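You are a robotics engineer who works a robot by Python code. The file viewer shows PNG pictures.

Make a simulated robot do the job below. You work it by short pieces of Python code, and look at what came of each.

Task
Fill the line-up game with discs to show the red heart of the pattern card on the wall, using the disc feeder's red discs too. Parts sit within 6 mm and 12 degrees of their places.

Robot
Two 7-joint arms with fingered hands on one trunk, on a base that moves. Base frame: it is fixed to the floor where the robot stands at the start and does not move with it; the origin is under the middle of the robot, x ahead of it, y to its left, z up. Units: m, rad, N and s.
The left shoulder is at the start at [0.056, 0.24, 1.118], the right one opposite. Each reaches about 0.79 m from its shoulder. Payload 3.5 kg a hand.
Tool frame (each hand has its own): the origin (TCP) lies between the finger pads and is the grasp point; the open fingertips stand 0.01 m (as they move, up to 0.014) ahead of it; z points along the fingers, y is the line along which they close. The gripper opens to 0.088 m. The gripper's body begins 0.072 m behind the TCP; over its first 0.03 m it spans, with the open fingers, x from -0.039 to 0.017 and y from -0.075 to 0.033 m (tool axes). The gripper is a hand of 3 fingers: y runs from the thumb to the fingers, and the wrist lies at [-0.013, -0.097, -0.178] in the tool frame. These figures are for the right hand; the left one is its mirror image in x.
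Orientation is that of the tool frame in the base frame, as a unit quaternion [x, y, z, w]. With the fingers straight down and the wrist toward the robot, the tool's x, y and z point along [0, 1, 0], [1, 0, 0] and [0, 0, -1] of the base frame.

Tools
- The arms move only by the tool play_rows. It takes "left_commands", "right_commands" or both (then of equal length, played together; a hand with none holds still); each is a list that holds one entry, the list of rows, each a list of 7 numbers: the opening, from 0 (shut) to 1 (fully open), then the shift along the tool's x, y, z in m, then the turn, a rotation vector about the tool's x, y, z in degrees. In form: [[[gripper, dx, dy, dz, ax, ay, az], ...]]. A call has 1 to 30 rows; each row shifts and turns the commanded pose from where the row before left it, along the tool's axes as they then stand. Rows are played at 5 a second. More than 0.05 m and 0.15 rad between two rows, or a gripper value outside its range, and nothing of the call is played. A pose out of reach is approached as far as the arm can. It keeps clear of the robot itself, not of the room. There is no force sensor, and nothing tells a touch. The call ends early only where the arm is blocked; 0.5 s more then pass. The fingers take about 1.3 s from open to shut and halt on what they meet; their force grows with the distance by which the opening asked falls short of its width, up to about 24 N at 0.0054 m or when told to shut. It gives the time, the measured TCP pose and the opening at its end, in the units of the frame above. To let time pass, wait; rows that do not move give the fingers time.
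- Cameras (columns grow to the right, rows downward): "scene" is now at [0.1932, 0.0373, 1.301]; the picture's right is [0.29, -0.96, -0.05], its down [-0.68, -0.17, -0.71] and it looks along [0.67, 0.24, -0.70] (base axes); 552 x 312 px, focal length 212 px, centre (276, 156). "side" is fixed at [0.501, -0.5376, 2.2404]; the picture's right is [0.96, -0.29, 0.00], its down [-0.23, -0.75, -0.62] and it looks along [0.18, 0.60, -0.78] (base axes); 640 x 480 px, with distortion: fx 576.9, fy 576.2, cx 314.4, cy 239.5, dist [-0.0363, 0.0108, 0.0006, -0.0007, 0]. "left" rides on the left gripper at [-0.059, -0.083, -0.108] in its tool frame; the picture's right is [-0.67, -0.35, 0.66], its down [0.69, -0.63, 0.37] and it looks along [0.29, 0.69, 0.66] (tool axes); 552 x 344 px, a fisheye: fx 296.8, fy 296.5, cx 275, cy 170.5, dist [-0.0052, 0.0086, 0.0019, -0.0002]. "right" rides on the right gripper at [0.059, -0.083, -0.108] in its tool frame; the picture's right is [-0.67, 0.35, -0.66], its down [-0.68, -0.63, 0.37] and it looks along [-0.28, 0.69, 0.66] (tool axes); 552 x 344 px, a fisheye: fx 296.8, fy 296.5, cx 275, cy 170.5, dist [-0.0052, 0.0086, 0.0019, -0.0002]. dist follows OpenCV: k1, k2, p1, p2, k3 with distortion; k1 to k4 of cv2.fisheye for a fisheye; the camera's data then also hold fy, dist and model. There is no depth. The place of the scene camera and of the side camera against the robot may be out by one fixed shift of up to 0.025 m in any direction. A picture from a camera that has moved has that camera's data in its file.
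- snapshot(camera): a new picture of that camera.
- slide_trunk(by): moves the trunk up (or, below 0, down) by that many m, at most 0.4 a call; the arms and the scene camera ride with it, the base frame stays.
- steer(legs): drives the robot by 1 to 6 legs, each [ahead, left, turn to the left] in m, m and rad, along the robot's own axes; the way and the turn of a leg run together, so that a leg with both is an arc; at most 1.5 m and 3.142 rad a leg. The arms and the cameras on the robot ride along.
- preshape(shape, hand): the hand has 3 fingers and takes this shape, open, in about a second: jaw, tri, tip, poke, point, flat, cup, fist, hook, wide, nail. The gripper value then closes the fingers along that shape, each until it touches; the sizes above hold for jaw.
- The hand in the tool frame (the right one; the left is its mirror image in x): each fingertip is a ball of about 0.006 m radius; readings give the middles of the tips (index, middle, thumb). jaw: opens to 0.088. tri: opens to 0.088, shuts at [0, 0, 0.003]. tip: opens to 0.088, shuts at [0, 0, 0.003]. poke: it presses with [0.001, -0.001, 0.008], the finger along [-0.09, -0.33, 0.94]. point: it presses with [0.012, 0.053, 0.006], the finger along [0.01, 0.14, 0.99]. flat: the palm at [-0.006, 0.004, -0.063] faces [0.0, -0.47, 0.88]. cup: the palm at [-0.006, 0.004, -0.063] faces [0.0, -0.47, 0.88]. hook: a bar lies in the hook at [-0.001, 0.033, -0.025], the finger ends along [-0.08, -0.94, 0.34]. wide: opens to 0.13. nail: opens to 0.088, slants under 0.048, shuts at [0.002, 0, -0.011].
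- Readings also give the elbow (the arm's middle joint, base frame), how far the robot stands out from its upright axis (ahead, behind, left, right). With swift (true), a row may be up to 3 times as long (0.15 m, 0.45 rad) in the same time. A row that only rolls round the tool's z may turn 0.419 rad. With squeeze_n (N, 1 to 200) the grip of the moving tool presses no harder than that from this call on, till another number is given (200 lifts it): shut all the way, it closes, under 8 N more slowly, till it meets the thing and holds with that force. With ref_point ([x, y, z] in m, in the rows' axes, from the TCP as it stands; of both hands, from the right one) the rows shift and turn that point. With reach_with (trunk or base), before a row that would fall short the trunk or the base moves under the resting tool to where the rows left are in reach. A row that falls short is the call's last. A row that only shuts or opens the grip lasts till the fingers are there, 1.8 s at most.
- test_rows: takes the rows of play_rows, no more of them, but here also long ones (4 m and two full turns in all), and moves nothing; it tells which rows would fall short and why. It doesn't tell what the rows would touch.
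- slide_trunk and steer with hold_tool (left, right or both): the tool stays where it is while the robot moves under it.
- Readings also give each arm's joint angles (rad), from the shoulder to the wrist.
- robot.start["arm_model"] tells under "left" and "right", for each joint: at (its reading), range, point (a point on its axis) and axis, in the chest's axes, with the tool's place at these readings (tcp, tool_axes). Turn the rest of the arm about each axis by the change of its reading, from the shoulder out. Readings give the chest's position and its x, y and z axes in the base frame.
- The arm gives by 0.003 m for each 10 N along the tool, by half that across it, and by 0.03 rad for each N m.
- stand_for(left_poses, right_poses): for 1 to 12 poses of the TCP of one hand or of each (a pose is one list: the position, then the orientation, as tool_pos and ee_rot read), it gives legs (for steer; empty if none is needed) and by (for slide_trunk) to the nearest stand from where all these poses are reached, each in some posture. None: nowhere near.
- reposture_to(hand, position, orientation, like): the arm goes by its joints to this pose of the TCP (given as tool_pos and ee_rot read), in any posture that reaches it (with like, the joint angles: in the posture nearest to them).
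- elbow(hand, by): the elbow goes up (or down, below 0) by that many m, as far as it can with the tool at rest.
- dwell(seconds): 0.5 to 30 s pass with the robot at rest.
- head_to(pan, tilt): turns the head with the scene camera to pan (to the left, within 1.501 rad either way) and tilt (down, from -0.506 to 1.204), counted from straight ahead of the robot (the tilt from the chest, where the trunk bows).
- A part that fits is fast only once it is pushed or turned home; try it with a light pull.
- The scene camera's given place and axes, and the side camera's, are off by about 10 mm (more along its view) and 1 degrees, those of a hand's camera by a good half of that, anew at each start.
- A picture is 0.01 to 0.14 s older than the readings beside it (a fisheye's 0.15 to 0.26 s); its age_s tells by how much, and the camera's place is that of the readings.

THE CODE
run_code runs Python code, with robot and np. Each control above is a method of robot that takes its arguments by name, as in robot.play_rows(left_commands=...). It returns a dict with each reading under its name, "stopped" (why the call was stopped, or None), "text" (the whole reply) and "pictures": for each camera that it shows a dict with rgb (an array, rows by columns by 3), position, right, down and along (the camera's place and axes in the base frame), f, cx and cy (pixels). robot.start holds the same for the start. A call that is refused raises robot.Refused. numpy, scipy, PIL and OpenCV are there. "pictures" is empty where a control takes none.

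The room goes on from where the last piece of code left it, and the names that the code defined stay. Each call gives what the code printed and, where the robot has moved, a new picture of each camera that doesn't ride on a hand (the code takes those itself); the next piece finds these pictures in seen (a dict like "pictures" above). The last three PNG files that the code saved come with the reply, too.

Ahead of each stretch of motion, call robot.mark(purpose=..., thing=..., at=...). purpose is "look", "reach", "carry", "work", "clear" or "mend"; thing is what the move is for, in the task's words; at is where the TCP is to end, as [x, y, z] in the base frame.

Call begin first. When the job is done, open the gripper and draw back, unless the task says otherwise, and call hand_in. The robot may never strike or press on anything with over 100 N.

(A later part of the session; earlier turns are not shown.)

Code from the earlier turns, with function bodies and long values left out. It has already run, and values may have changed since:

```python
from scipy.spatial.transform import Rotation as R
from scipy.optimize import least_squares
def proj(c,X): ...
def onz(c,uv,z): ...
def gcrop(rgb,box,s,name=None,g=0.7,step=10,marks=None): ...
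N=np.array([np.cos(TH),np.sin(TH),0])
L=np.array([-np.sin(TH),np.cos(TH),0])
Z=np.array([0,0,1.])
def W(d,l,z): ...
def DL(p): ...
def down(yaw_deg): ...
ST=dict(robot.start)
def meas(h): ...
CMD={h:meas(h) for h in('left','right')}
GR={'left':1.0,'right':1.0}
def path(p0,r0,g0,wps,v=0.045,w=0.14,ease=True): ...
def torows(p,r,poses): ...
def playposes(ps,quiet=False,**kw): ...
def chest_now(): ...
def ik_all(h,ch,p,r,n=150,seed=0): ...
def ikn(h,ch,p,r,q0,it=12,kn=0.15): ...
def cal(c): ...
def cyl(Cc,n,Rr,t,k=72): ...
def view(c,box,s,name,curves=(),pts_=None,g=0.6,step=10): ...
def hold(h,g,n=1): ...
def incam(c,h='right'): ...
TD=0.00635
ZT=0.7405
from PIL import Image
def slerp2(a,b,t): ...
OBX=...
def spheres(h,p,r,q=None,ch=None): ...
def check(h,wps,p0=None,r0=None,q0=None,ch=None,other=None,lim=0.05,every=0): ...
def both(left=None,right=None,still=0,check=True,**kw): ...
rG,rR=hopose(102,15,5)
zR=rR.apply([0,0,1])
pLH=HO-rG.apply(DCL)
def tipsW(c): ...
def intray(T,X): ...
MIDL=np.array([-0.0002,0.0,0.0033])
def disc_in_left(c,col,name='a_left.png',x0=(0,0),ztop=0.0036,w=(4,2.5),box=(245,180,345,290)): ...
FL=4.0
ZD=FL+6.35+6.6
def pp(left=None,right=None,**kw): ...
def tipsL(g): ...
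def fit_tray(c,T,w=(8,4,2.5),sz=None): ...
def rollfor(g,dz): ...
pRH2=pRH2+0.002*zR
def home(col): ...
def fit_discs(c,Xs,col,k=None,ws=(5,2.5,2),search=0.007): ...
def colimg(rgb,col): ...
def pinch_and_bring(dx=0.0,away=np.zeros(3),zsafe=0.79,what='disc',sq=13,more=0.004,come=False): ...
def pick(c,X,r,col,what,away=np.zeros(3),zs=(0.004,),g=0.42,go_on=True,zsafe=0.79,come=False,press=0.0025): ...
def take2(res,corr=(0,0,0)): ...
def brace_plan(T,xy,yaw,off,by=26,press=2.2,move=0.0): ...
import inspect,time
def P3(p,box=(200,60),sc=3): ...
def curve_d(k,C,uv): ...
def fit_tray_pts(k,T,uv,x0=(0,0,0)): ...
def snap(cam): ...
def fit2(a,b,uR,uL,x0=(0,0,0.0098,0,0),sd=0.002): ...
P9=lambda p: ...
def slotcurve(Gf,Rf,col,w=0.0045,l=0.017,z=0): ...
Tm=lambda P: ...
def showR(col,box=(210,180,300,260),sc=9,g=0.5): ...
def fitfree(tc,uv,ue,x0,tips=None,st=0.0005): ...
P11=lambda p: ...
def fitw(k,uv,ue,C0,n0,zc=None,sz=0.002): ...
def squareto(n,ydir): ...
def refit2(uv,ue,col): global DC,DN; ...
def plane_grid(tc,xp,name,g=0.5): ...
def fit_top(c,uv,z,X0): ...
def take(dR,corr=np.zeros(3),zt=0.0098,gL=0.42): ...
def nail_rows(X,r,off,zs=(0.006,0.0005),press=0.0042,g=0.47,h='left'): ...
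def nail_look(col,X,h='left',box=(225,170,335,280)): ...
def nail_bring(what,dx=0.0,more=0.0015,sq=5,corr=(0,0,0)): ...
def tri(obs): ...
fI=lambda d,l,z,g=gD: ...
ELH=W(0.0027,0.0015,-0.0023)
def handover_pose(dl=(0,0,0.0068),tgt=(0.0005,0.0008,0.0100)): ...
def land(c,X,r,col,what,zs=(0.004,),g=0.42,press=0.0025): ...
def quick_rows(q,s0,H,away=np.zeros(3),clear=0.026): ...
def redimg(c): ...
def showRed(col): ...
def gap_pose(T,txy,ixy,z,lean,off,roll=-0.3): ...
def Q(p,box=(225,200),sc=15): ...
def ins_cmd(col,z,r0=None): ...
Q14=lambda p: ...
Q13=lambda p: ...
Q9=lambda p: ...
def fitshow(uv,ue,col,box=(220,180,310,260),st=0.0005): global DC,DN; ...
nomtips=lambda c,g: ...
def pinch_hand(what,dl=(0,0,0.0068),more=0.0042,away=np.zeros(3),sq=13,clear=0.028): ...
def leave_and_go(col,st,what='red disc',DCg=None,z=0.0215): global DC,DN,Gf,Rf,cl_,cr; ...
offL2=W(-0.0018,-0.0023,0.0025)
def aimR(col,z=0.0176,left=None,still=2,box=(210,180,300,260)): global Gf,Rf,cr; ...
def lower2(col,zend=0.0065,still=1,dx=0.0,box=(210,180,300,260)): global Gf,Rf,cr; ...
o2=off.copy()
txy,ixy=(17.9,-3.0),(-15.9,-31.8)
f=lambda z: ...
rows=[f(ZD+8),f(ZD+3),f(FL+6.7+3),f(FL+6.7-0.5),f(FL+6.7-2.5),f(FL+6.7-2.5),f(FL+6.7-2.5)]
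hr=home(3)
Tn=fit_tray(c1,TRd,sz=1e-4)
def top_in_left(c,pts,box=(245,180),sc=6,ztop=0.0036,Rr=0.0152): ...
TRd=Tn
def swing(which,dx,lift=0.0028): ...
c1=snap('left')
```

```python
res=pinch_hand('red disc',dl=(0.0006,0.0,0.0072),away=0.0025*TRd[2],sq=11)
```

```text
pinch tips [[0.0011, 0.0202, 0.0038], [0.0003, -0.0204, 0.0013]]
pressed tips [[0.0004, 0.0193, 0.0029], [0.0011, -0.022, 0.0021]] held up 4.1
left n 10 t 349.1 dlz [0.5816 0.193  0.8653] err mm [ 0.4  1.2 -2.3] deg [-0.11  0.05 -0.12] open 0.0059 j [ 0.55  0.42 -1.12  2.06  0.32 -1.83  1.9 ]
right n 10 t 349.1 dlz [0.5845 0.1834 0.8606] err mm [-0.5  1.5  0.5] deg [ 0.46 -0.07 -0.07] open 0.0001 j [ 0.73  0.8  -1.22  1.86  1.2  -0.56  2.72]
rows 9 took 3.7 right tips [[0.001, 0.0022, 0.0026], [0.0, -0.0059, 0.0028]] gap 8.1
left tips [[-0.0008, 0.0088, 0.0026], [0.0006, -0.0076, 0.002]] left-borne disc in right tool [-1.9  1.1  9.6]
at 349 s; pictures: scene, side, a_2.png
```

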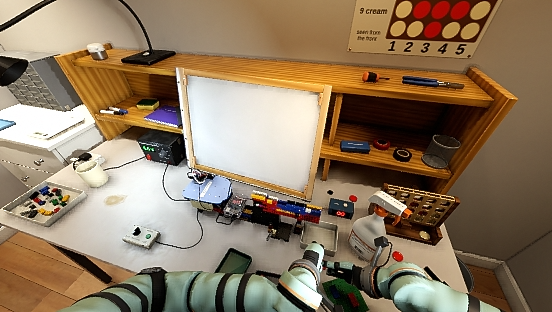

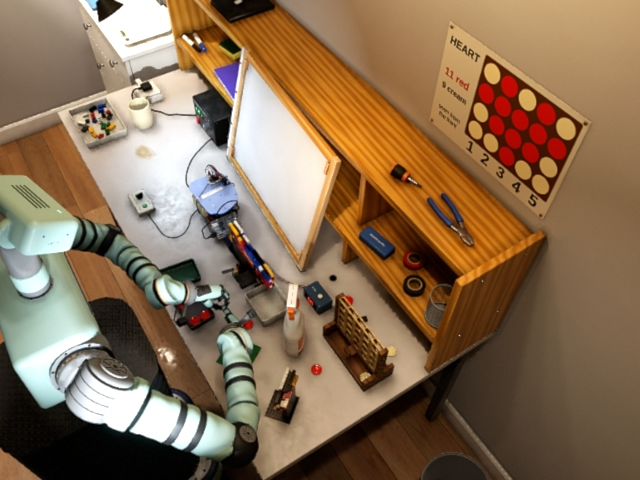

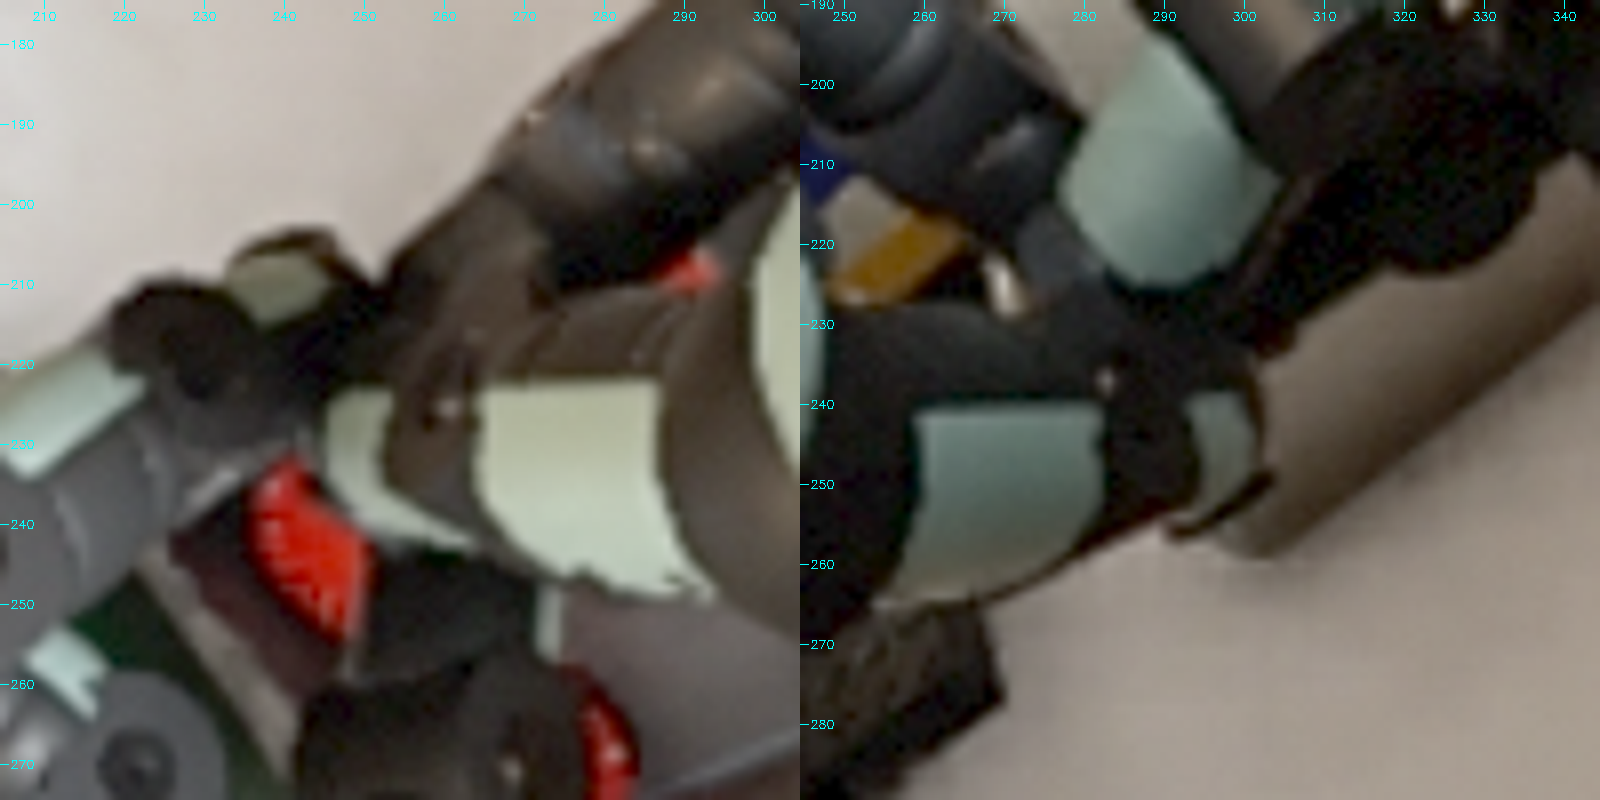

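```python
sd=snap('side'); kd=cal(sd); s=snap('scene'); ks=cal(s)
gcrop(sd['rgb'],(165,270,285,370),8,'a_2.png')
X=onz(kd,np.array([[248.2,324.2]]),ZT+0.006); print(DL(X))
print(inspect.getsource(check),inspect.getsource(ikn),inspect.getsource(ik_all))
print([(j['range']) for j in robot.start['arm_model']['right']['joints']] if 'joints' in robot.start['arm_model']['right'] else robot.start['arm_model']['right'])
```

```text
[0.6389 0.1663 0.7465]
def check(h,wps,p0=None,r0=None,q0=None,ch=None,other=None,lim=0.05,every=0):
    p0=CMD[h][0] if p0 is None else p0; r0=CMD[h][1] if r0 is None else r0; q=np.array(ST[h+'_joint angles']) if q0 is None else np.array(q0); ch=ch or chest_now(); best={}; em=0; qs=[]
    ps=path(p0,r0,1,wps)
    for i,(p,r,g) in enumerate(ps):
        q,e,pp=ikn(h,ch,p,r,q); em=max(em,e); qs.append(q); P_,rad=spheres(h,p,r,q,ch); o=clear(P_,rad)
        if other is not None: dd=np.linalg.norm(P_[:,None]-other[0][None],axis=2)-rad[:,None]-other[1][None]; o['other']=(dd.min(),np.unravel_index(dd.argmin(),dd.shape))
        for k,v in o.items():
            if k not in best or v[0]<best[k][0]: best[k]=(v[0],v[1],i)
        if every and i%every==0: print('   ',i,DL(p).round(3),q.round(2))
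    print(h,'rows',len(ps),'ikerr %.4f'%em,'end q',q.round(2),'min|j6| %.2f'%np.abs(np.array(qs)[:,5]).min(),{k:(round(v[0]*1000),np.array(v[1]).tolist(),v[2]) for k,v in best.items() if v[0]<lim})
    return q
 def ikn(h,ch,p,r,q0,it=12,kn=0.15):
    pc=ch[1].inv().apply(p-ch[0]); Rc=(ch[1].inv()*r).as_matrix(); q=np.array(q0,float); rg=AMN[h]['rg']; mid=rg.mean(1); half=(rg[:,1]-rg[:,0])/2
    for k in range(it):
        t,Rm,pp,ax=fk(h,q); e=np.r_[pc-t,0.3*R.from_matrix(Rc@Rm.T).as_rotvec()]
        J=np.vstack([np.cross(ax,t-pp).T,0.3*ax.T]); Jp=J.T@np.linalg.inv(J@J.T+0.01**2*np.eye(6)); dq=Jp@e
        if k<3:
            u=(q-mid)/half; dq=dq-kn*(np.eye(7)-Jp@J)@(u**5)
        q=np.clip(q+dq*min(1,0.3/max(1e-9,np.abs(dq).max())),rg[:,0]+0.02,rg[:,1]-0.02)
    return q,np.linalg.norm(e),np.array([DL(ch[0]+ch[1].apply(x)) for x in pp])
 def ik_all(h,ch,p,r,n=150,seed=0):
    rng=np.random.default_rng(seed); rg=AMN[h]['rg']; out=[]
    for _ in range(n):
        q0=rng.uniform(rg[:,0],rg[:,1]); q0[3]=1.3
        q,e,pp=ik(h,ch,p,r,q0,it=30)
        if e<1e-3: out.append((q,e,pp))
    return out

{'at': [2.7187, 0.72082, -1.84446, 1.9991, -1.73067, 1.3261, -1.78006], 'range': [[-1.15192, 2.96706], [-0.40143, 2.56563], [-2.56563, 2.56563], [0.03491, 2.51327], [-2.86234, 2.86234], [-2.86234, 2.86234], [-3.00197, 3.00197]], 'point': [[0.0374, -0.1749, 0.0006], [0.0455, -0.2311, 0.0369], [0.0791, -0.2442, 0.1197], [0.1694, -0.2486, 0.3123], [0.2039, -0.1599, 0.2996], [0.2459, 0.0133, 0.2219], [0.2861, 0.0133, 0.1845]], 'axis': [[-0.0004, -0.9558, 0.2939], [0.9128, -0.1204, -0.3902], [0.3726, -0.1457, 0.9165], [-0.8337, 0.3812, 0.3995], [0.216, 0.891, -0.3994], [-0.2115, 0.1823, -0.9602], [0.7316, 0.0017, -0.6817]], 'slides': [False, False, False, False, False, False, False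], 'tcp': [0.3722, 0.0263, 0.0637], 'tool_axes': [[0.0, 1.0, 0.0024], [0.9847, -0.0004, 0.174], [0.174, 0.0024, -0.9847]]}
at 349 s; pictures: a_2.png
```

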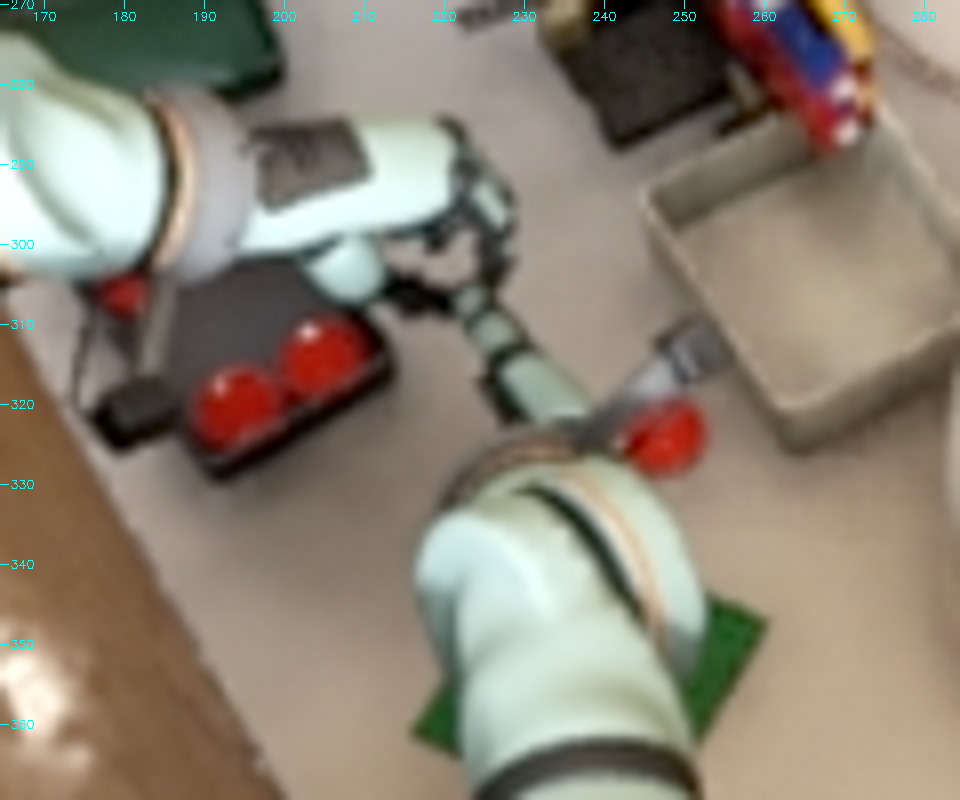

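```python
OBX['redtray']=((0.476,0.567),(0.236,0.36),(0.74,0.7615)); OBX['plate']=((0.52,0.63),(0.02,0.15),(0.74,0.756))
def rightat(Xd,back=0.0,r=None):
    r=rR if r is None else r; return Xd-r.apply([0.0005,0.0008,0.0098+back])
ch=chest_now()
for nm,Xd in(('table',W(0.60,0.21,0.805)),('tray',W(0.521,0.298,0.817)),('tray left',W(0.52,0.315,0.817))):
    for back in(0.06,0):
        q=check('right',[(rightat(Xd,back),rR,0.28)],lim=0.03)
    t=robot.test_rows(right_commands=[torows(*CMD['right'],[(rightat(Xd,0.06),rR,0.28),(rightat(Xd),rR,0.28)])]); print(nm,t['text'][:200])
```

```text
right rows 2 ikerr 0.0000 end q [ 0.7   0.82 -1.27  1.68  1.52 -0.43  2.27] min|j6| 0.43 {'bottle': (28, 12, 1), 'tower': (1, 11, 1), 'table': (25, 3, 1), 'plate': (9, 3, 1)}
right rows 2 ikerr 0.0000 end q [ 0.68  0.64 -1.2   1.61  1.31 -0.53  2.47] min|j6| 0.53 {'bottle': (25, 12, 1), 'table': (19, 3, 1), 'plate': (4, 3, 1)}
table every row is in reach
right fingertips at the last pose, as now bent (base frame): [[0.524, 0.354, 0.805], [0.525, 0.308, 0.812], [0.521, 0.354, 0.812]]
right rows 3 ikerr 0.0000 end q [ 0.36  0.54 -1.    1.88  0.97 -0.83  2.72] min|j6| 0.66 {}
right rows 3 ikerr 0.0000 end q [ 0.38  0.34 -1.    1.75  0.88 -0.9   2.75] min|j6| 0.70 {'redtray': (10, 3, 2)}
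tray right hand would fall short: row 2 (row 2: the arm would meet the other arm; short by 0.015 m and 0.0 rad; the last pose is in reach with the trunk moved by 0.05 m; with reach_with the robot looks for
right rows 3 ikerr 0.0000 end q [ 0.36  0.48 -1.    1.86  0.94 -0.87  2.74] min|j6| 0.68 {'redtray': (24, 2, 2)}
right rows 4 ikerr 0.0000 end q [ 0.34  0.25 -0.95  1.72  0.87 -0.95  2.7 ] min|j6| 0.69 {'redtray': (10, 3, 3)}
tray left right hand would fall short: row 2 (row 2: the arm would meet the other arm; short by 0.031 m and 0.0 rad; the last pose is in reach with the trunk moved by 0.05 m; with reach_with the robot looks for
at 349 s; pictures: scene, side
```

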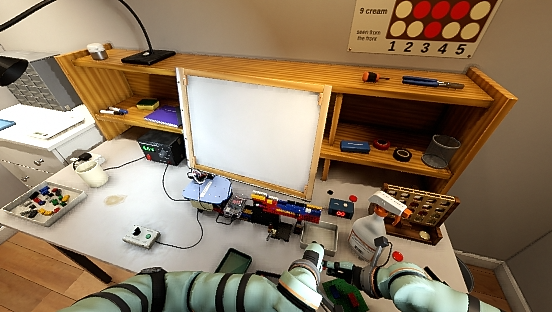

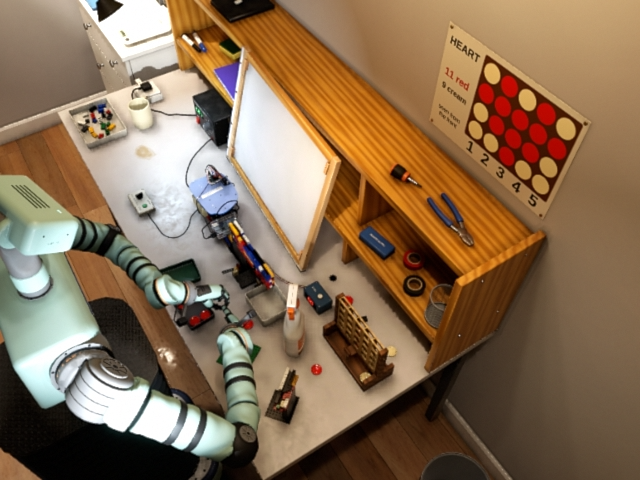

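```python
RD=W(0.6389,0.1663,ZT+0.0031); rD=down(-25)*R.from_rotvec(np.radians([0,0,0])); gD=0.02
hov=RD+(0.0031+0.0062+0.016)*Z-rD.apply(MIDL)+offL2; pL,rL_=CMD['left']; pRb=pRH2-0.105*zR+0.005*Z
wl=[(pL+0.018*zR+0.002*Z,slerp2(rL_,rD,0.1),0.1,0.008),(W(0.622,0.185,0.83),slerp2(rL_,rD,0.7),gD),(hov,rD,gD,0.03)]; wr=[(pRb,rR,0.28,0.035)]
qr=check('right',wr); check('left',wl,other=spheres('right',pRb,rR,qr,ch))
robot.mark(purpose='mend',thing='dropped red disc in front of the bin',at=[float(a) for a in hov])
both(left=wl,right=wr,still=2,squeeze_n=10)
cl_=snap('left'); k=cal(cl_); Xs,pts_=fit_discs(cl_,[RD],'red',k,search=0.008); print(DL(Xs[0]),len(pts_[0]))
view(k,(170,90,420,320),4,'a_left.png',curves=list(cyl(Xs[0],Z,0.0156,TD)),g=0.6);
```

```text
right rows 4 ikerr 0.0000 end q [ 0.65  1.1  -1.16  1.93  1.67 -0.5   2.22] min|j6| 0.50 {'bottle': (40, 12, 0), 'tower': (9, 8, 3)}
left rows 8 ikerr 0.0000 end q [ 0.88  0.46 -1.29  1.53  0.74 -0.97  1.01] min|j6| 0.97 {'bottle': (37, 3, 7), 'bin': (9, 2, 7), 'table': (24, 0, 7), 'plate': (20, 0, 7)}
left n 10 t 351.3 dlz [0.6408 0.1679 0.7719] err mm [ 3.6  3.7 -2.8] deg [ 0.07  0.32 -0.09] open 0.0019 j [ 0.94  0.48 -1.36  1.53  0.72 -0.94  1.08]
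right n 10 t 351.3 dlz [0.5792 0.0789 0.874 ] err mm [ 0.   1.4 -0.2] deg [ 0.46 -0.14 -0.15] open 0.0228 j [ 0.72  1.12 -1.26  1.94  1.69 -0.41  2.19]
[0.6394 0.1697 0.7436] 36
at 351 s; pictures: scene, side, a_left.png
```

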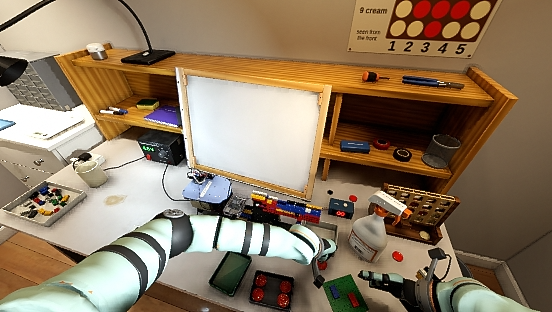

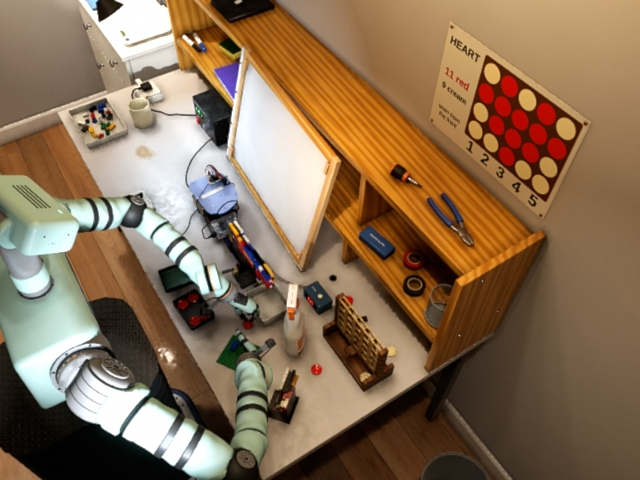

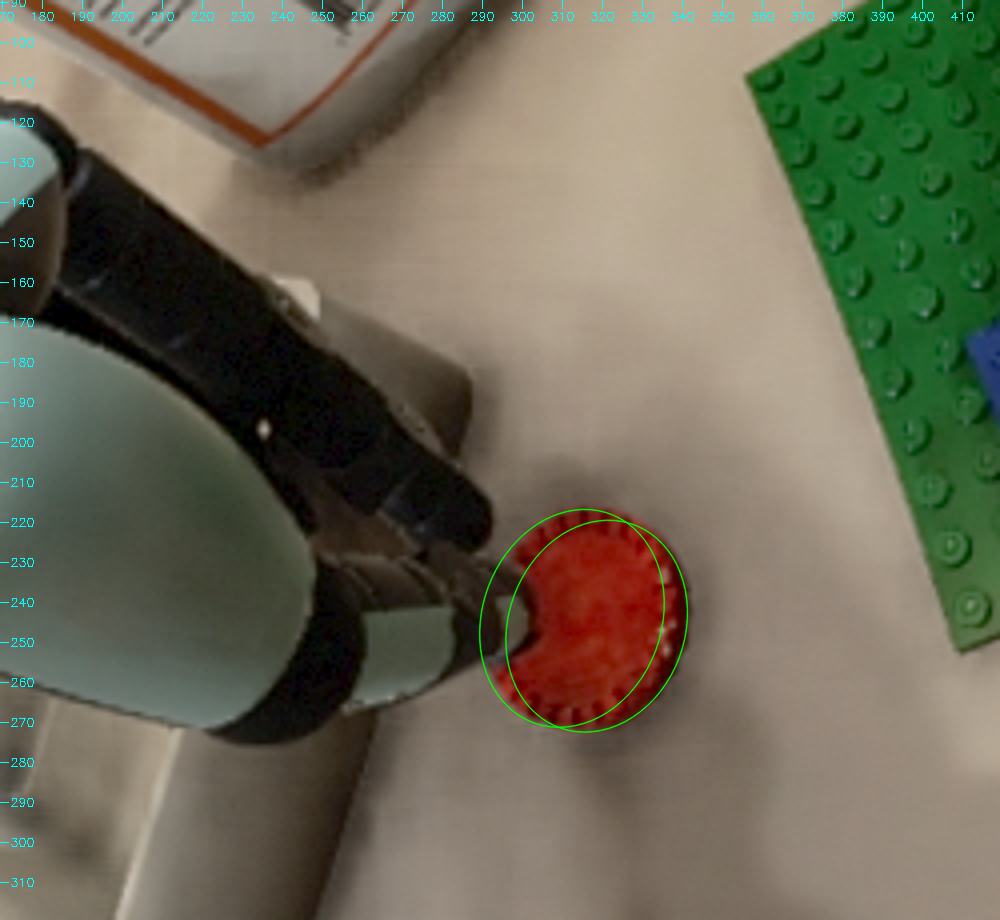

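```python
import inspect,time
s=snap('scene'); sd=snap('side'); cl_=snap('left')
Image.fromarray(s['rgb']).resize((1104,624),Image.BICUBIC).save('a_scene.png')
Image.fromarray(sd['rgb']).crop((160,60,520,330)).resize((1440,1080),Image.BICUBIC).save('a_side.png')
Image.fromarray(cl_['rgb']).resize((1104,688),Image.BICUBIC).save('a_left.png')
print({k:(DL(CMD[k][0]).round(4),CMD[k][1].as_matrix().round(2).tolist()) for k in CMD},GR)
print('rG',rG.as_matrix().round(3),'rR',rR.as_matrix().round(3),'zR',zR,'N',N,'L',L)
print('pLH',DL(pLH),'pRH2',DL(pRH2),'ELH',ELH,'offL2',offL2, 'MIDL',MIDL)
print(OBX)
print({k:v for k,v in ST.items() if 'joint' in k or 'chest' in k or 'base' in k})
```

```text
{'left': (array([0.6372, 0.1642, 0.7747]), [[0.42, 0.91, 0.0], [0.91, -0.42, 0.0], [0.0, 0.0, -1.0]]), 'right': (array([0.5792, 0.0775, 0.8742]), [[0.94, 0.27, -0.21], [0.22, -0.03, 0.97], [0.26, -0.96, -0.09]])} {'left': 0.02, 'right': 0.28}
rG [[-0.207  0.94   0.271]
 [ 0.974  0.223 -0.029]
 [-0.087  0.258 -0.962]] rR [[ 0.94   0.271 -0.207]
 [ 0.223 -0.029  0.974]
 [ 0.258 -0.962 -0.087]] zR [-0.2071  0.9744 -0.0872] N [0.965  0.2622 0.    ] L [-0.2622  0.965   0.    ]
pLH [0.5827 0.1912 0.8668] pRH2 [0.5851 0.1819 0.8601] ELH [ 0.0022  0.0022 -0.0023] offL2 [-0.0011 -0.0027  0.0025] MIDL [-0.0002  0.      0.0033]
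{'bottle': ((0.68, 0.77), (-0.005, 0.09), (0.74, 1.015)), 'tower': ((0.545, 0.66), (-0.15, -0.045), (0.74, 0.868)), 'game': ((0.845, 0.867), (-0.19, 0.025), (0.74, 0.925)), 'gamebase': ((0.8, 0.905), (-0.19, 0.025), (0.74, 0.775)), 'ramp': ((0.728, 0.79), (0.195, 0.6), (0.74, 0.895)), 'bin': ((0.672, 0.78), (0.13, 0.25), (0.74, 0.776)), 'lever': ((0.645, 0.72), (0.325, 0.37), (0.74, 0.79)), 'shelf': ((0.995, 1.25), (-0.23, 1.0), (0.875, 0.9)), 'side': ((0.995, 1.25), (-0.235, -0.21), (0.74, 1.2)), 'canvas': ((0.87, 1.0), (0.24, 0.76), (0.74, 1.2)), 'counter': ((0.83, 0.885), (0.07, 0.16), (0.74, 0.79)), 'table': ((0.46, 1.3), (-0.24, 1.3), (0.7, 0.7405)), 'redtray': ((0.476, 0.567), (0.236, 0.36), (0.74, 0.7615)), 'plate': ((0.52, 0.63), (0.02, 0.15), (0.74, 0.756))}
{'left_joint angles': [0.937, 0.476, -1.363, 1.534, 0.724, -0.941, 1.084], 'right_joint angles': [0.724, 1.122, -1.264, 1.944, 1.688, -0.41, 2.194], 'chest position': [0.1303, 0.2216, 1.2138], 'chest axes': [[0.9618, 0.263, -0.0755], [-0.2638, 0.9646, 0.0006], [0.0729, 0.0193, 0.9971]], "left joints allow a turn about the tool's z of": [0.524, -1.571], "right joints allow a turn about the tool's z of": [1.396, -6.283]}
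at 351 s; pictures: a_scene.png, a_side.png, a_left.png
```

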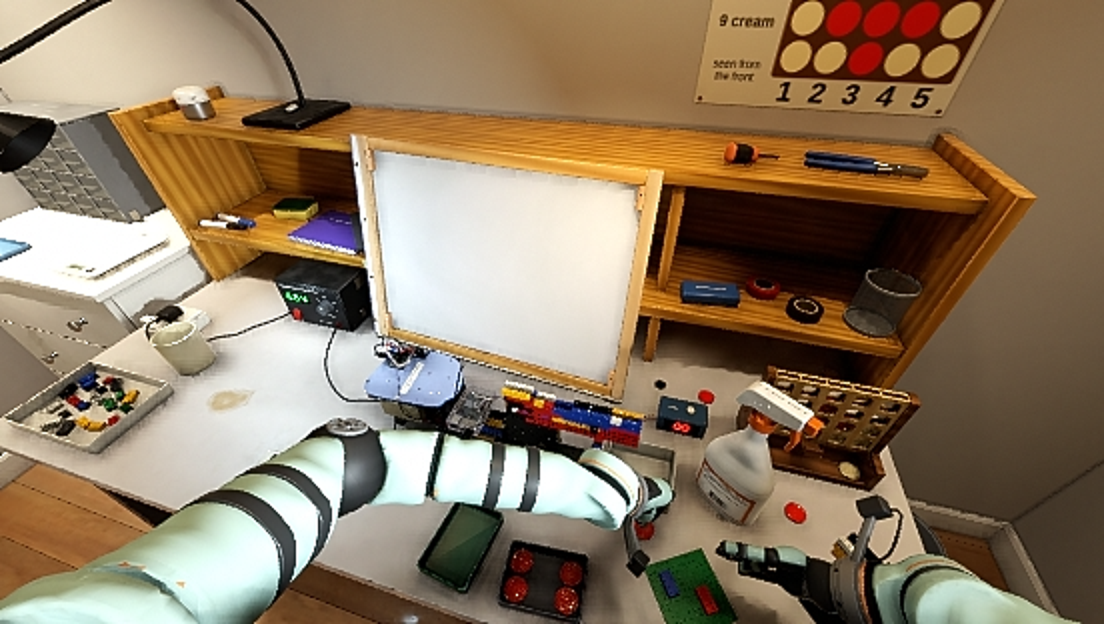

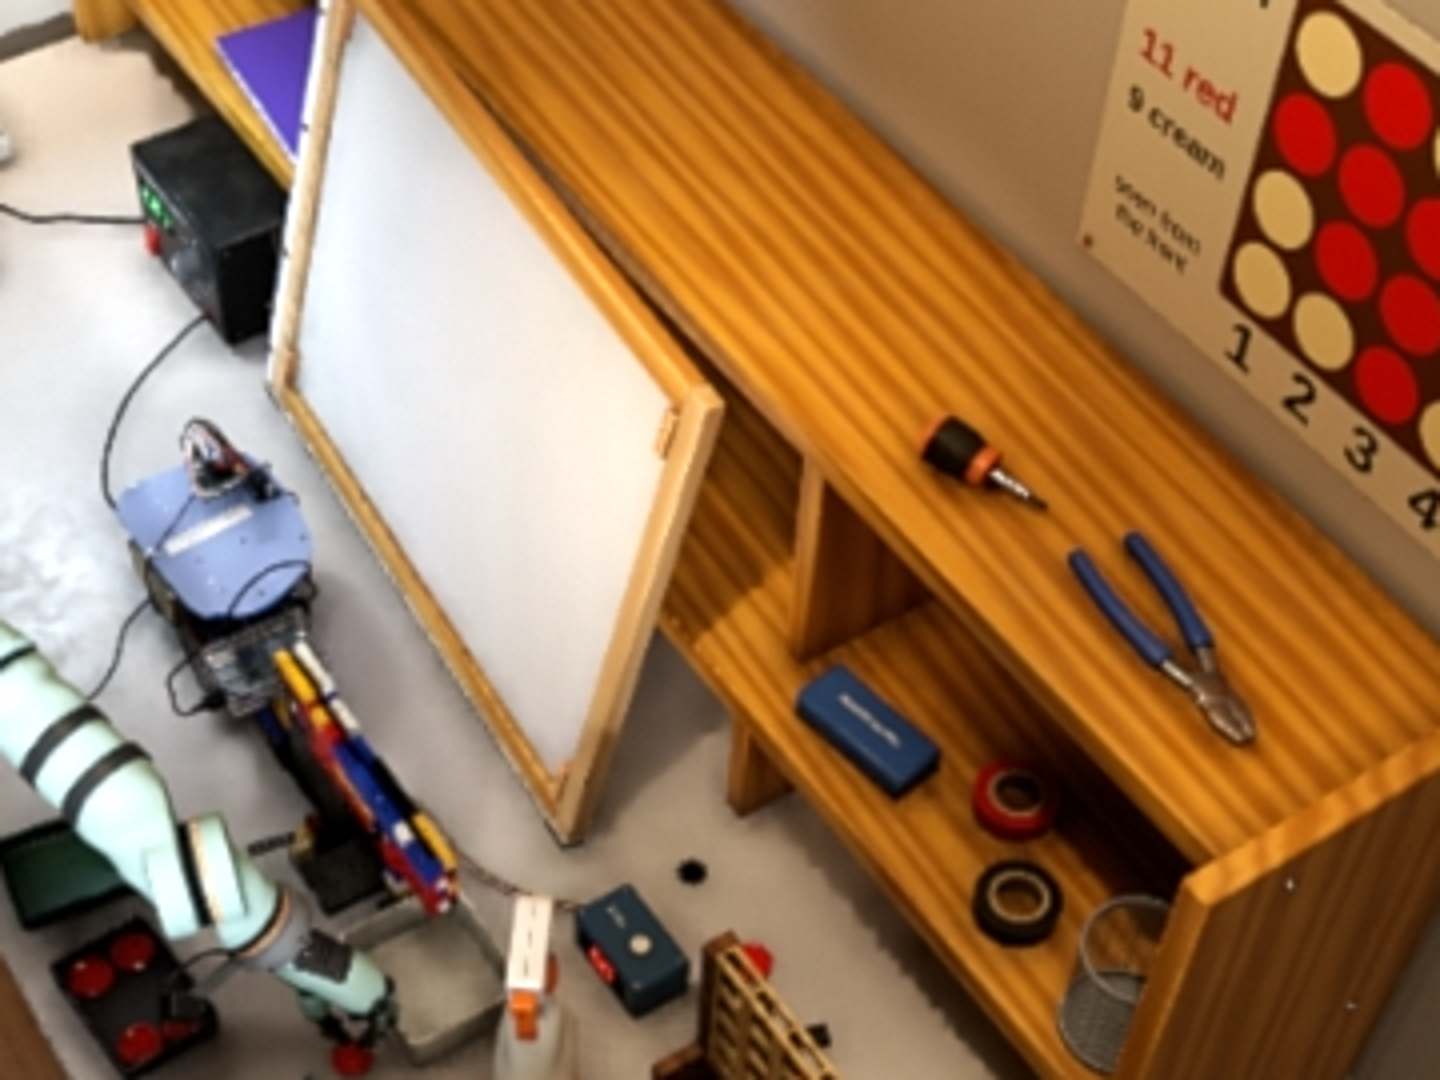

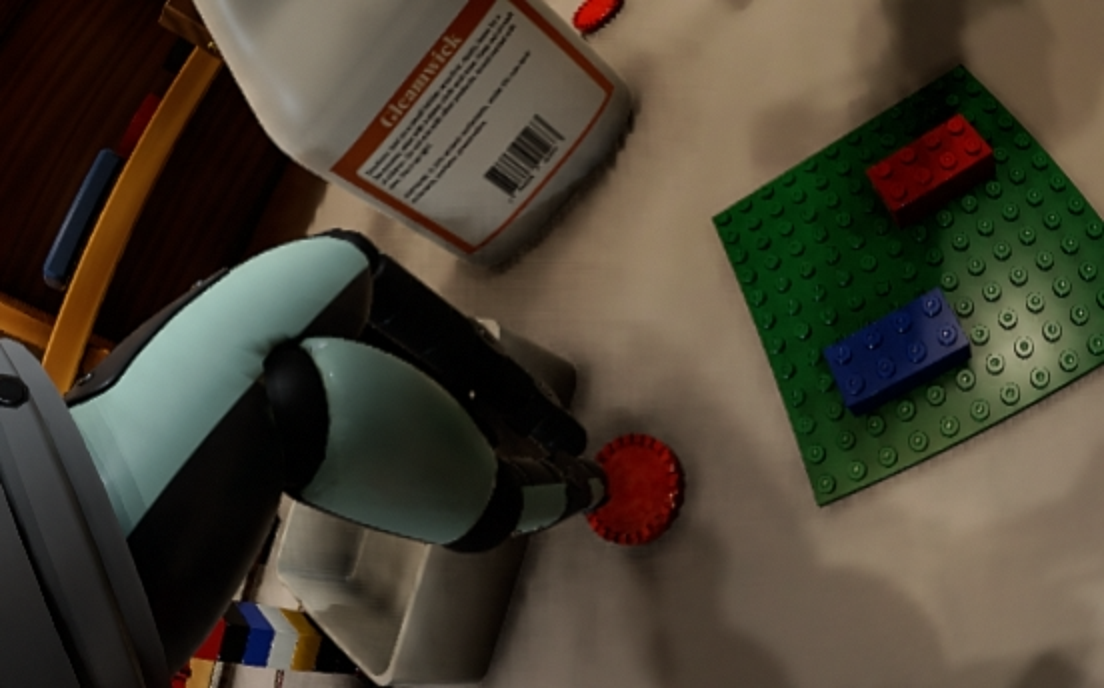

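```python
Xs,_=fit_discs(cl_,[Xs[0]],'red'); print(DL(Xs[0]), DL(cl_['tp']-CMD['left'][0])*1000,TD)
offT=CMD['left'][0]-cl_['tp']
def toppose(Xc,r,h,g=0.02,off=None):
    "tips' middles h above the place where they just touch the disc's top; Xc on the table"
    return (np.r_[Xc[:2],ZT+0.0124+h]-r.apply(MIDL)+(offT if off is None else off),r,g)
PK=W(0.605,0.225,ZT); r15=down(14)*R.from_rotvec(np.radians([0.3,0,0]))
X0=Xs[0].copy(); r0_=CMD['left'][1]
rows=[toppose(X0,r0_,0.003),toppose(X0,r0_,-0.0025)]+[toppose(X0+(PK-X0)*a,slerp2(r0_,r15,b),-0.0025) for a,b in((0.06,0.1),(0.22,0.3),(0.45,0.5),(0.7,0.7),(0.9,0.88),(1,1),(1,1))]+[toppose(PK,r15,0.005),toppose(PK,r15,0.006,0.42)]
print(robot.test_rows(left_commands=[torows(*CMD['left'],rows)])['text'])
qL=check('left',[(a,b,c) for a,b,c in rows])
ch=chest_now(); 
for zz in(0.82,0.825):
    Xd=np.r_[PK[:2],zz]
    pl=rows[-1][0]-0.012*Z; SL=spheres('left',pl,r15,qL,ch)
    for back in(0.06,0.05,0.04):
        print(zz,back); qR=check('right',[(rightat(Xd,back),rR,0.28)],other=SL)
```

```text
[0.6395 0.1696 0.7436] [ 3.5988  3.7012 -2.8   ] 0.00635
every row is in reach
left fingertips at the last pose, as now bent (base frame): [[0.53, 0.375, 0.759], [0.519, 0.381, 0.803], [0.517, 0.372, 0.76]]
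left rows 8 ikerr 0.0000 end q [ 0.55  0.39 -1.06  1.72  0.47 -1.6   1.71] min|j6| 0.89 {'bottle': (39, 3, 0), 'bin': (0, 2, 0), 'table': (6, 0, 5), 'redtray': (11, 5, 6), 'plate': (14, 0, 0)}
0.82 0.06
right rows 3 ikerr 0.0000 end q [ 0.75  0.81 -1.28  1.71  1.44 -0.44  2.41] min|j6| 0.41 {'bottle': (23, 12, 2), 'tower': (20, 11, 2), 'table': (40, 3, 2), 'plate': (24, 3, 2), 'other': (34, [1, 8], 2)}
0.82 0.05
right rows 3 ikerr 0.0000 end q [ 0.75  0.78 -1.28  1.7   1.4  -0.46  2.45] min|j6| 0.41 {'bottle': (22, 12, 2), 'tower': (22, 10, 0), 'table': (39, 3, 2), 'plate': (23, 3, 2), 'other': (24, [1, 8], 2)}
0.82 0.04
right rows 3 ikerr 0.0000 end q [ 0.74  0.75 -1.27  1.69  1.36 -0.47  2.48] min|j6| 0.41 {'bottle': (22, 12, 2), 'tower': (23, 10, 0), 'table': (38, 3, 2), 'plate': (22, 3, 2), 'other': (14, [1, 8], 2)}
0.825 0.06
right rows 3 ikerr 0.0000 end q [ 0.75  0.82 -1.28  1.73  1.43 -0.45  2.43] min|j6| 0.41 {'bottle': (23, 12, 2), 'tower': (22, 10, 0), 'table': (45, 3, 2), 'plate': (29, 3, 2), 'other': (35, [1, 8], 2)}
0.825 0.05
right rows 3 ikerr 0.0000 end q [ 0.75  0.79 -1.27  1.72  1.39 -0.47  2.47] min|j6| 0.41 {'bottle': (22, 12, 2), 'tower': (23, 10, 0), 'table': (44, 3, 2), 'plate': (28, 3, 2), 'other': (25, [1, 8], 2)}
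0.825 0.04
right rows 3 ikerr 0.0000 end q [ 0.75  0.76 -1.26  1.7   1.36 -0.48  2.5 ] min|j6| 0.41 {'bottle': (22, 12, 2), 'tower': (25, 10, 0), 'table': (43, 3, 2), 'plate': (27, 3, 2), 'other': (15, [1, 8], 2)}
at 351 s; pictures: scene, side
```

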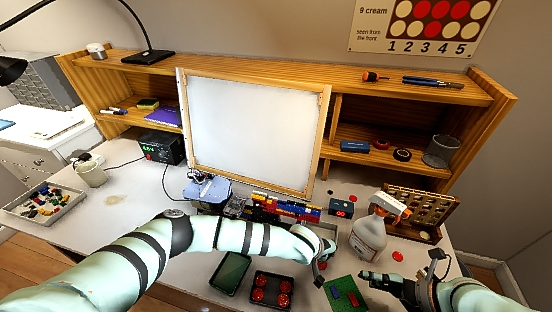

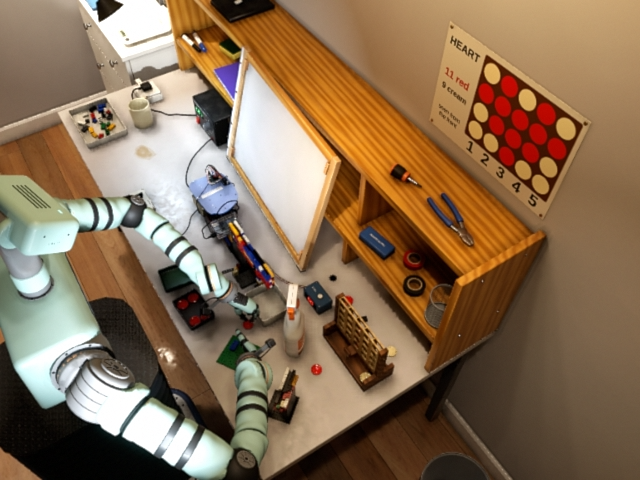

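```python
XD=np.r_[PK[:2],0.821]
robot.mark(purpose='mend',thing='dropped red disc: draw it clear of the bin',at=[float(a) for a in rows[-1][0]])
n=len(rows); pw=rightat(XD,0.05); rr=path(*CMD['right'],0.28,[(pw,rR,0.28,0.025)]); print(len(rr))
pp(left=rows+rows[-1:]*2,right=hold('right',0.28,n-len(rr)+1)+rr,squeeze_n=10)
cl_=snap('left'); Xs,pts_=fit_discs(cl_,[np.r_[PK[:2],ZT+0.0031]],'red'); print(DL(Xs[0]),len(pts_[0]),DL(cl_['tp']+cl_['tr'].apply(MIDL)))
view(cal(cl_),(220,130,420,320),5,'a_left.png',curves=[cyl(Xs[0],Z,0.0157,TD)[0]],g=0.5)
```

```text
5
left n 13 t 354.3 dlz [0.6032 0.2241 0.7634] err mm [ 1.7  2.6 -1.6] deg [-0.18  0.34  0.03] open 0.0366 j [ 0.59  0.42 -1.12  1.72  0.49 -1.6   1.76]
right n 13 t 354.3 dlz [0.5999 0.1648 0.827 ] err mm [-1.1 -0.8  0.1] deg [ 0.46 -0.07 -0.07] open 0.0228 j [ 0.77  0.8  -1.32  1.71  1.39 -0.41  2.46]
[0.6067 0.224  0.7436] 39 [0.6031 0.2239 0.7601]
at 354 s; pictures: scene, side, a_left.png
```

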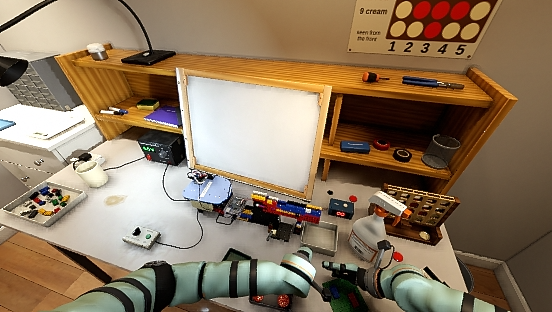

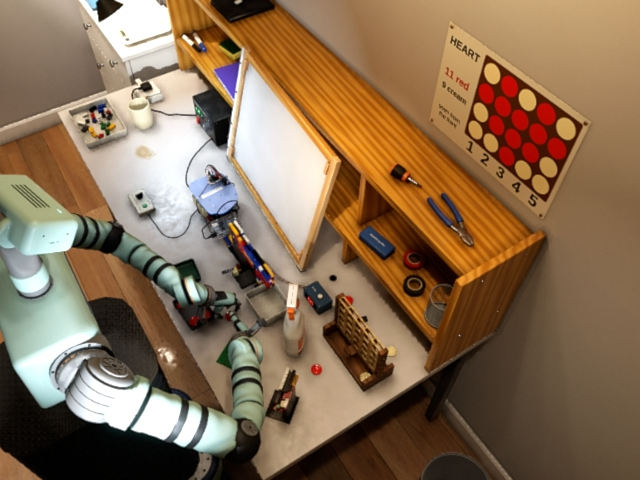

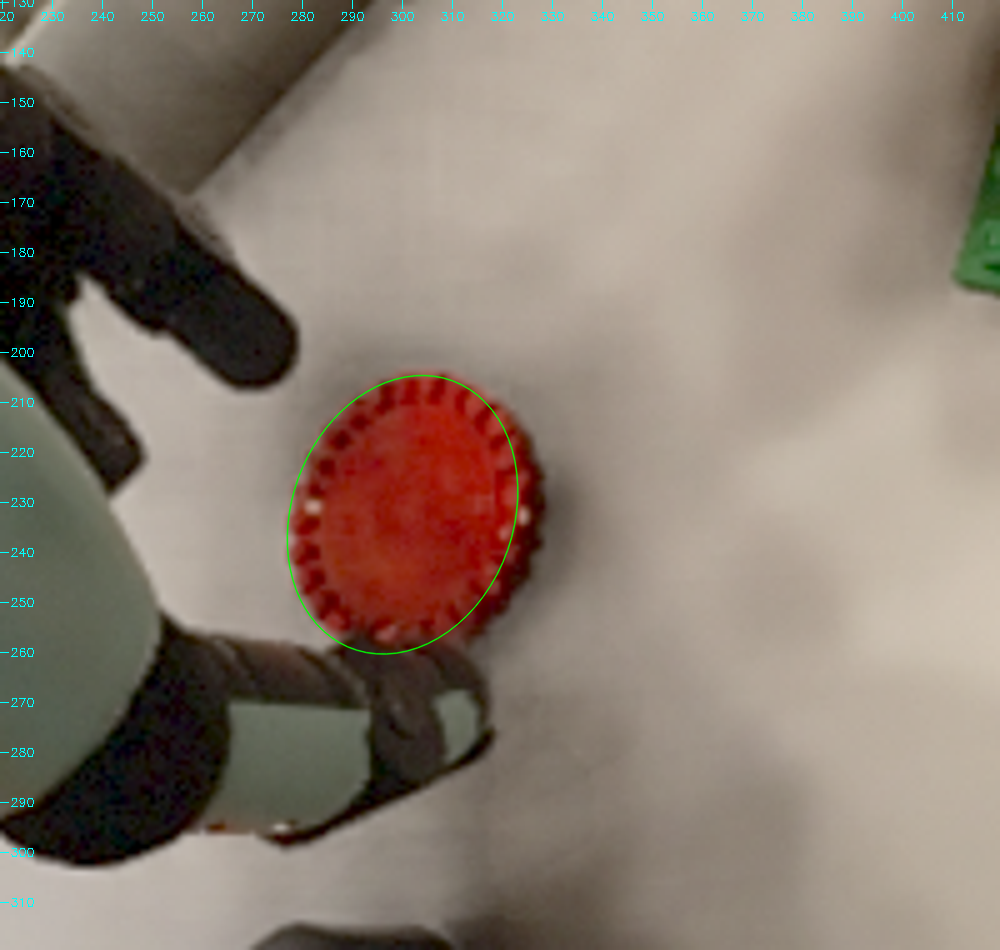

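```python
x,more=land(cl_,Xs[0],r15,'red','red disc'); print(more)
```

```text
left n 4 t 355.6 dlz [0.6065 0.225  0.7504] err mm [1.5 3.5 1.2] deg [-0.5   0.3  -0.13] open 0.0373 j [ 0.59  0.41 -1.13  1.67  0.45 -1.54  1.75]
disc in left tool [-0.9  0.5] 30 tips [[0.4, 23.8, 2.7], [0.4, -24.8, 1.5]]
blocked mm 2.4
0.004532468335091645
at 356 s; pictures: scene, side, a_left.png
```

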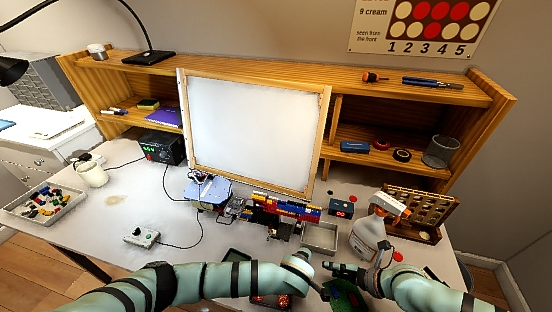

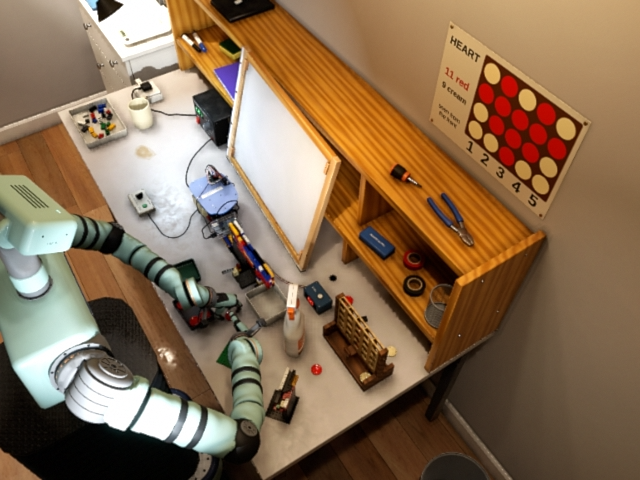

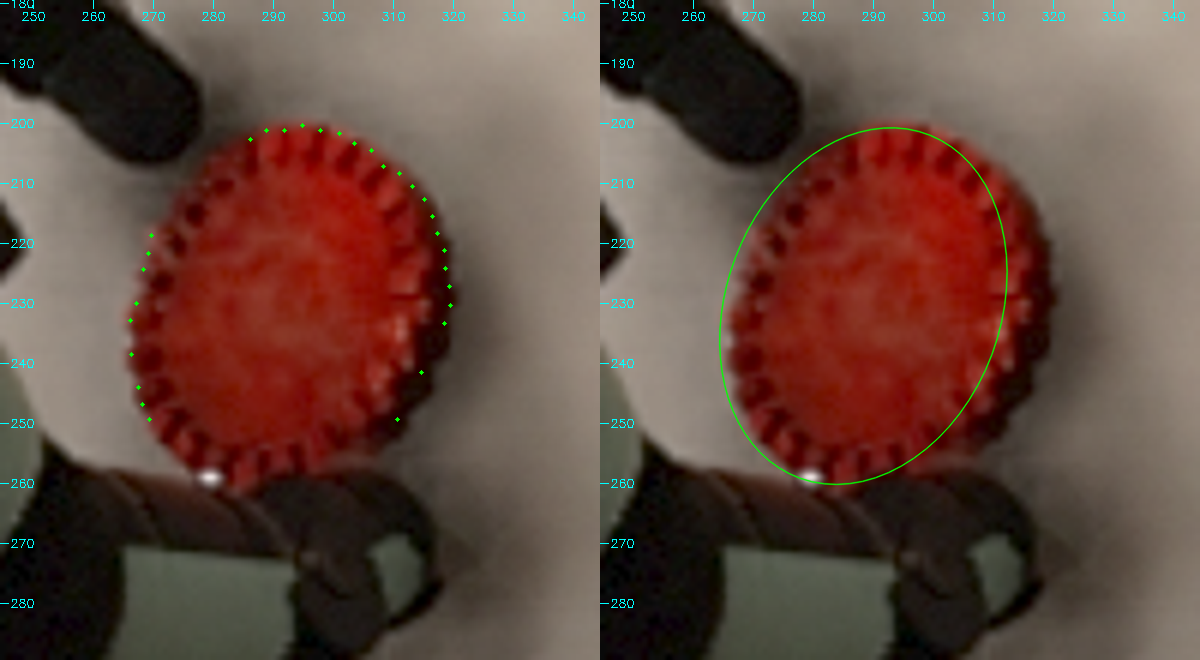

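```python
EL3=W(0.0020,0.0024,-0.0024)
def pinch_low(what,more=0.0042,dl=(0,0,0.0068),sq=13,EL=None,back=0.05,rg=None,rr=None):
    global XDn
    rg=rg or rG; rr=rr or rR
    q0,s0=CMD['left']; q2=q0-more*Z; EL=EL3 if EL is None else EL
    pw=CMD['right'][0]; eR=meas('right')[0]-pw; pR=pw+rr.apply([0,0,back]); XDn=pR+eR+rr.apply([0.0005,0.0008,0.0100]); H=XDn-rg.apply(dl)-EL
    p1=q2+0.011*Z; D=H-p1; ang=(s0.inv()*rg).magnitude(); a1=max(0,1-0.296/ang); 
    n2=2 if np.linalg.norm(D)<0.085 and a1*ang<0.06 else 3
    if n2==2: ps=[(p1,slerp2(s0,rg,a1),0.0),(p1+0.58*D,slerp2(s0,rg,(1+a1)/2),0.0),(H,rg,0.0)]
    else: ps=[(p1,s0,0.0)]+[(p1+a*D,slerp2(s0,rg,b),0.0) for a,b in((0.4,1/3),(0.78,2/3),(1,1))]
    rs=[(pw,rr,0.28)]*(len(ps)-1)+[(pw+0.5*(pR-pw),rr,0.28),(pR,rr,0.24),(pR,rr,0.0)]
    t=robot.test_rows(left_commands=[torows(*CMD['left'],ps+ps[-1:]*2)],right_commands=[torows(*CMD['right'],rs)])
    print('lift',(DL(H-q2)*1000).round(1),'ang',round(ang,3),'rows',len(rs))
    if 'every row is in reach' not in t['text'] or 'short' in t['text']: print(t['text']); return
    playposes({'left':[(q0,s0,0.0)]},squeeze_n=sq,quiet=True); print('pinch tips',ST['left_fingertips'][0::2])
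    playposes({'left':[(q2,s0,0.0)]},squeeze_n=1,quiet=True); print('pressed tips',ST['left_fingertips'][0::2],'held up',round((meas('left')[0]-q2)[2]*1000,1)); t0=ST['clock']
    robot.mark(purpose='carry',thing=what+' to the right hand',at=[float(a) for a in H])
    playposes({'left':ps,'right':rs})
    tr=np.array(ST['right_fingertips']); print('took',round(ST['clock']-t0,1),'right tips',tr[[0,2]].tolist(),'gap',round((tr[0,1]-tr[2,1])*1000,1))
    a=snap('right'); b=snap('left'); print('left tips',b['tips'][[0,2]].tolist(),'left-borne disc in right tool',(a['tr'].inv().apply(b['tp']+b['tr'].apply(dl)-a['tp'])*1000).round(1))
    Image.fromarray(np.hstack([gcrop(a['rgb'],(205,175,305,275),8,None,g=0.55),gcrop(b['rgb'],(245,190,345,290),8,None,g=0.55)])).save('a_2.png'); return a,b
ab=pinch_low('red disc',more=0.0043)
```

```text
lift [-5.   1.  85.3] ang 0.282 rows 5
pinch tips [[0.0013, 0.023, 0.0032], [0.0, -0.0188, 0.0034]]
pressed tips [[0.0001, 0.0195, 0.0043], [-0.0003, -0.0192, 0.0025]] held up 4.4
left n 5 t 359.8 dlz [0.6034 0.2245 0.8276] err mm [ 3.4  1.9 -2.6] deg [ 0.11  0.32 -0.09] open 0.0263 j [ 0.54  0.51 -1.13  1.98  0.25 -1.61  1.87]
right n 5 t 359.8 dlz [0.6013 0.2169 0.8228] err mm [-2.5  1.6  0.3] deg [ 0.28  0.07 -0.05] open 0.0009 j [ 0.76  0.64 -1.28  1.64  1.23 -0.49  2.63]
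took 2.8 right tips [[0.0022, 0.0064, 0.0035], [-0.0004, -0.0062, 0.0017]] gap 12.6
left tips [[0.0009, 0.0197, 0.0033], [0.0003, -0.021, 0.0025]] left-borne disc in right tool [3.  2.  7.2]
at 360 s; pictures: scene, side, a_2.png
```

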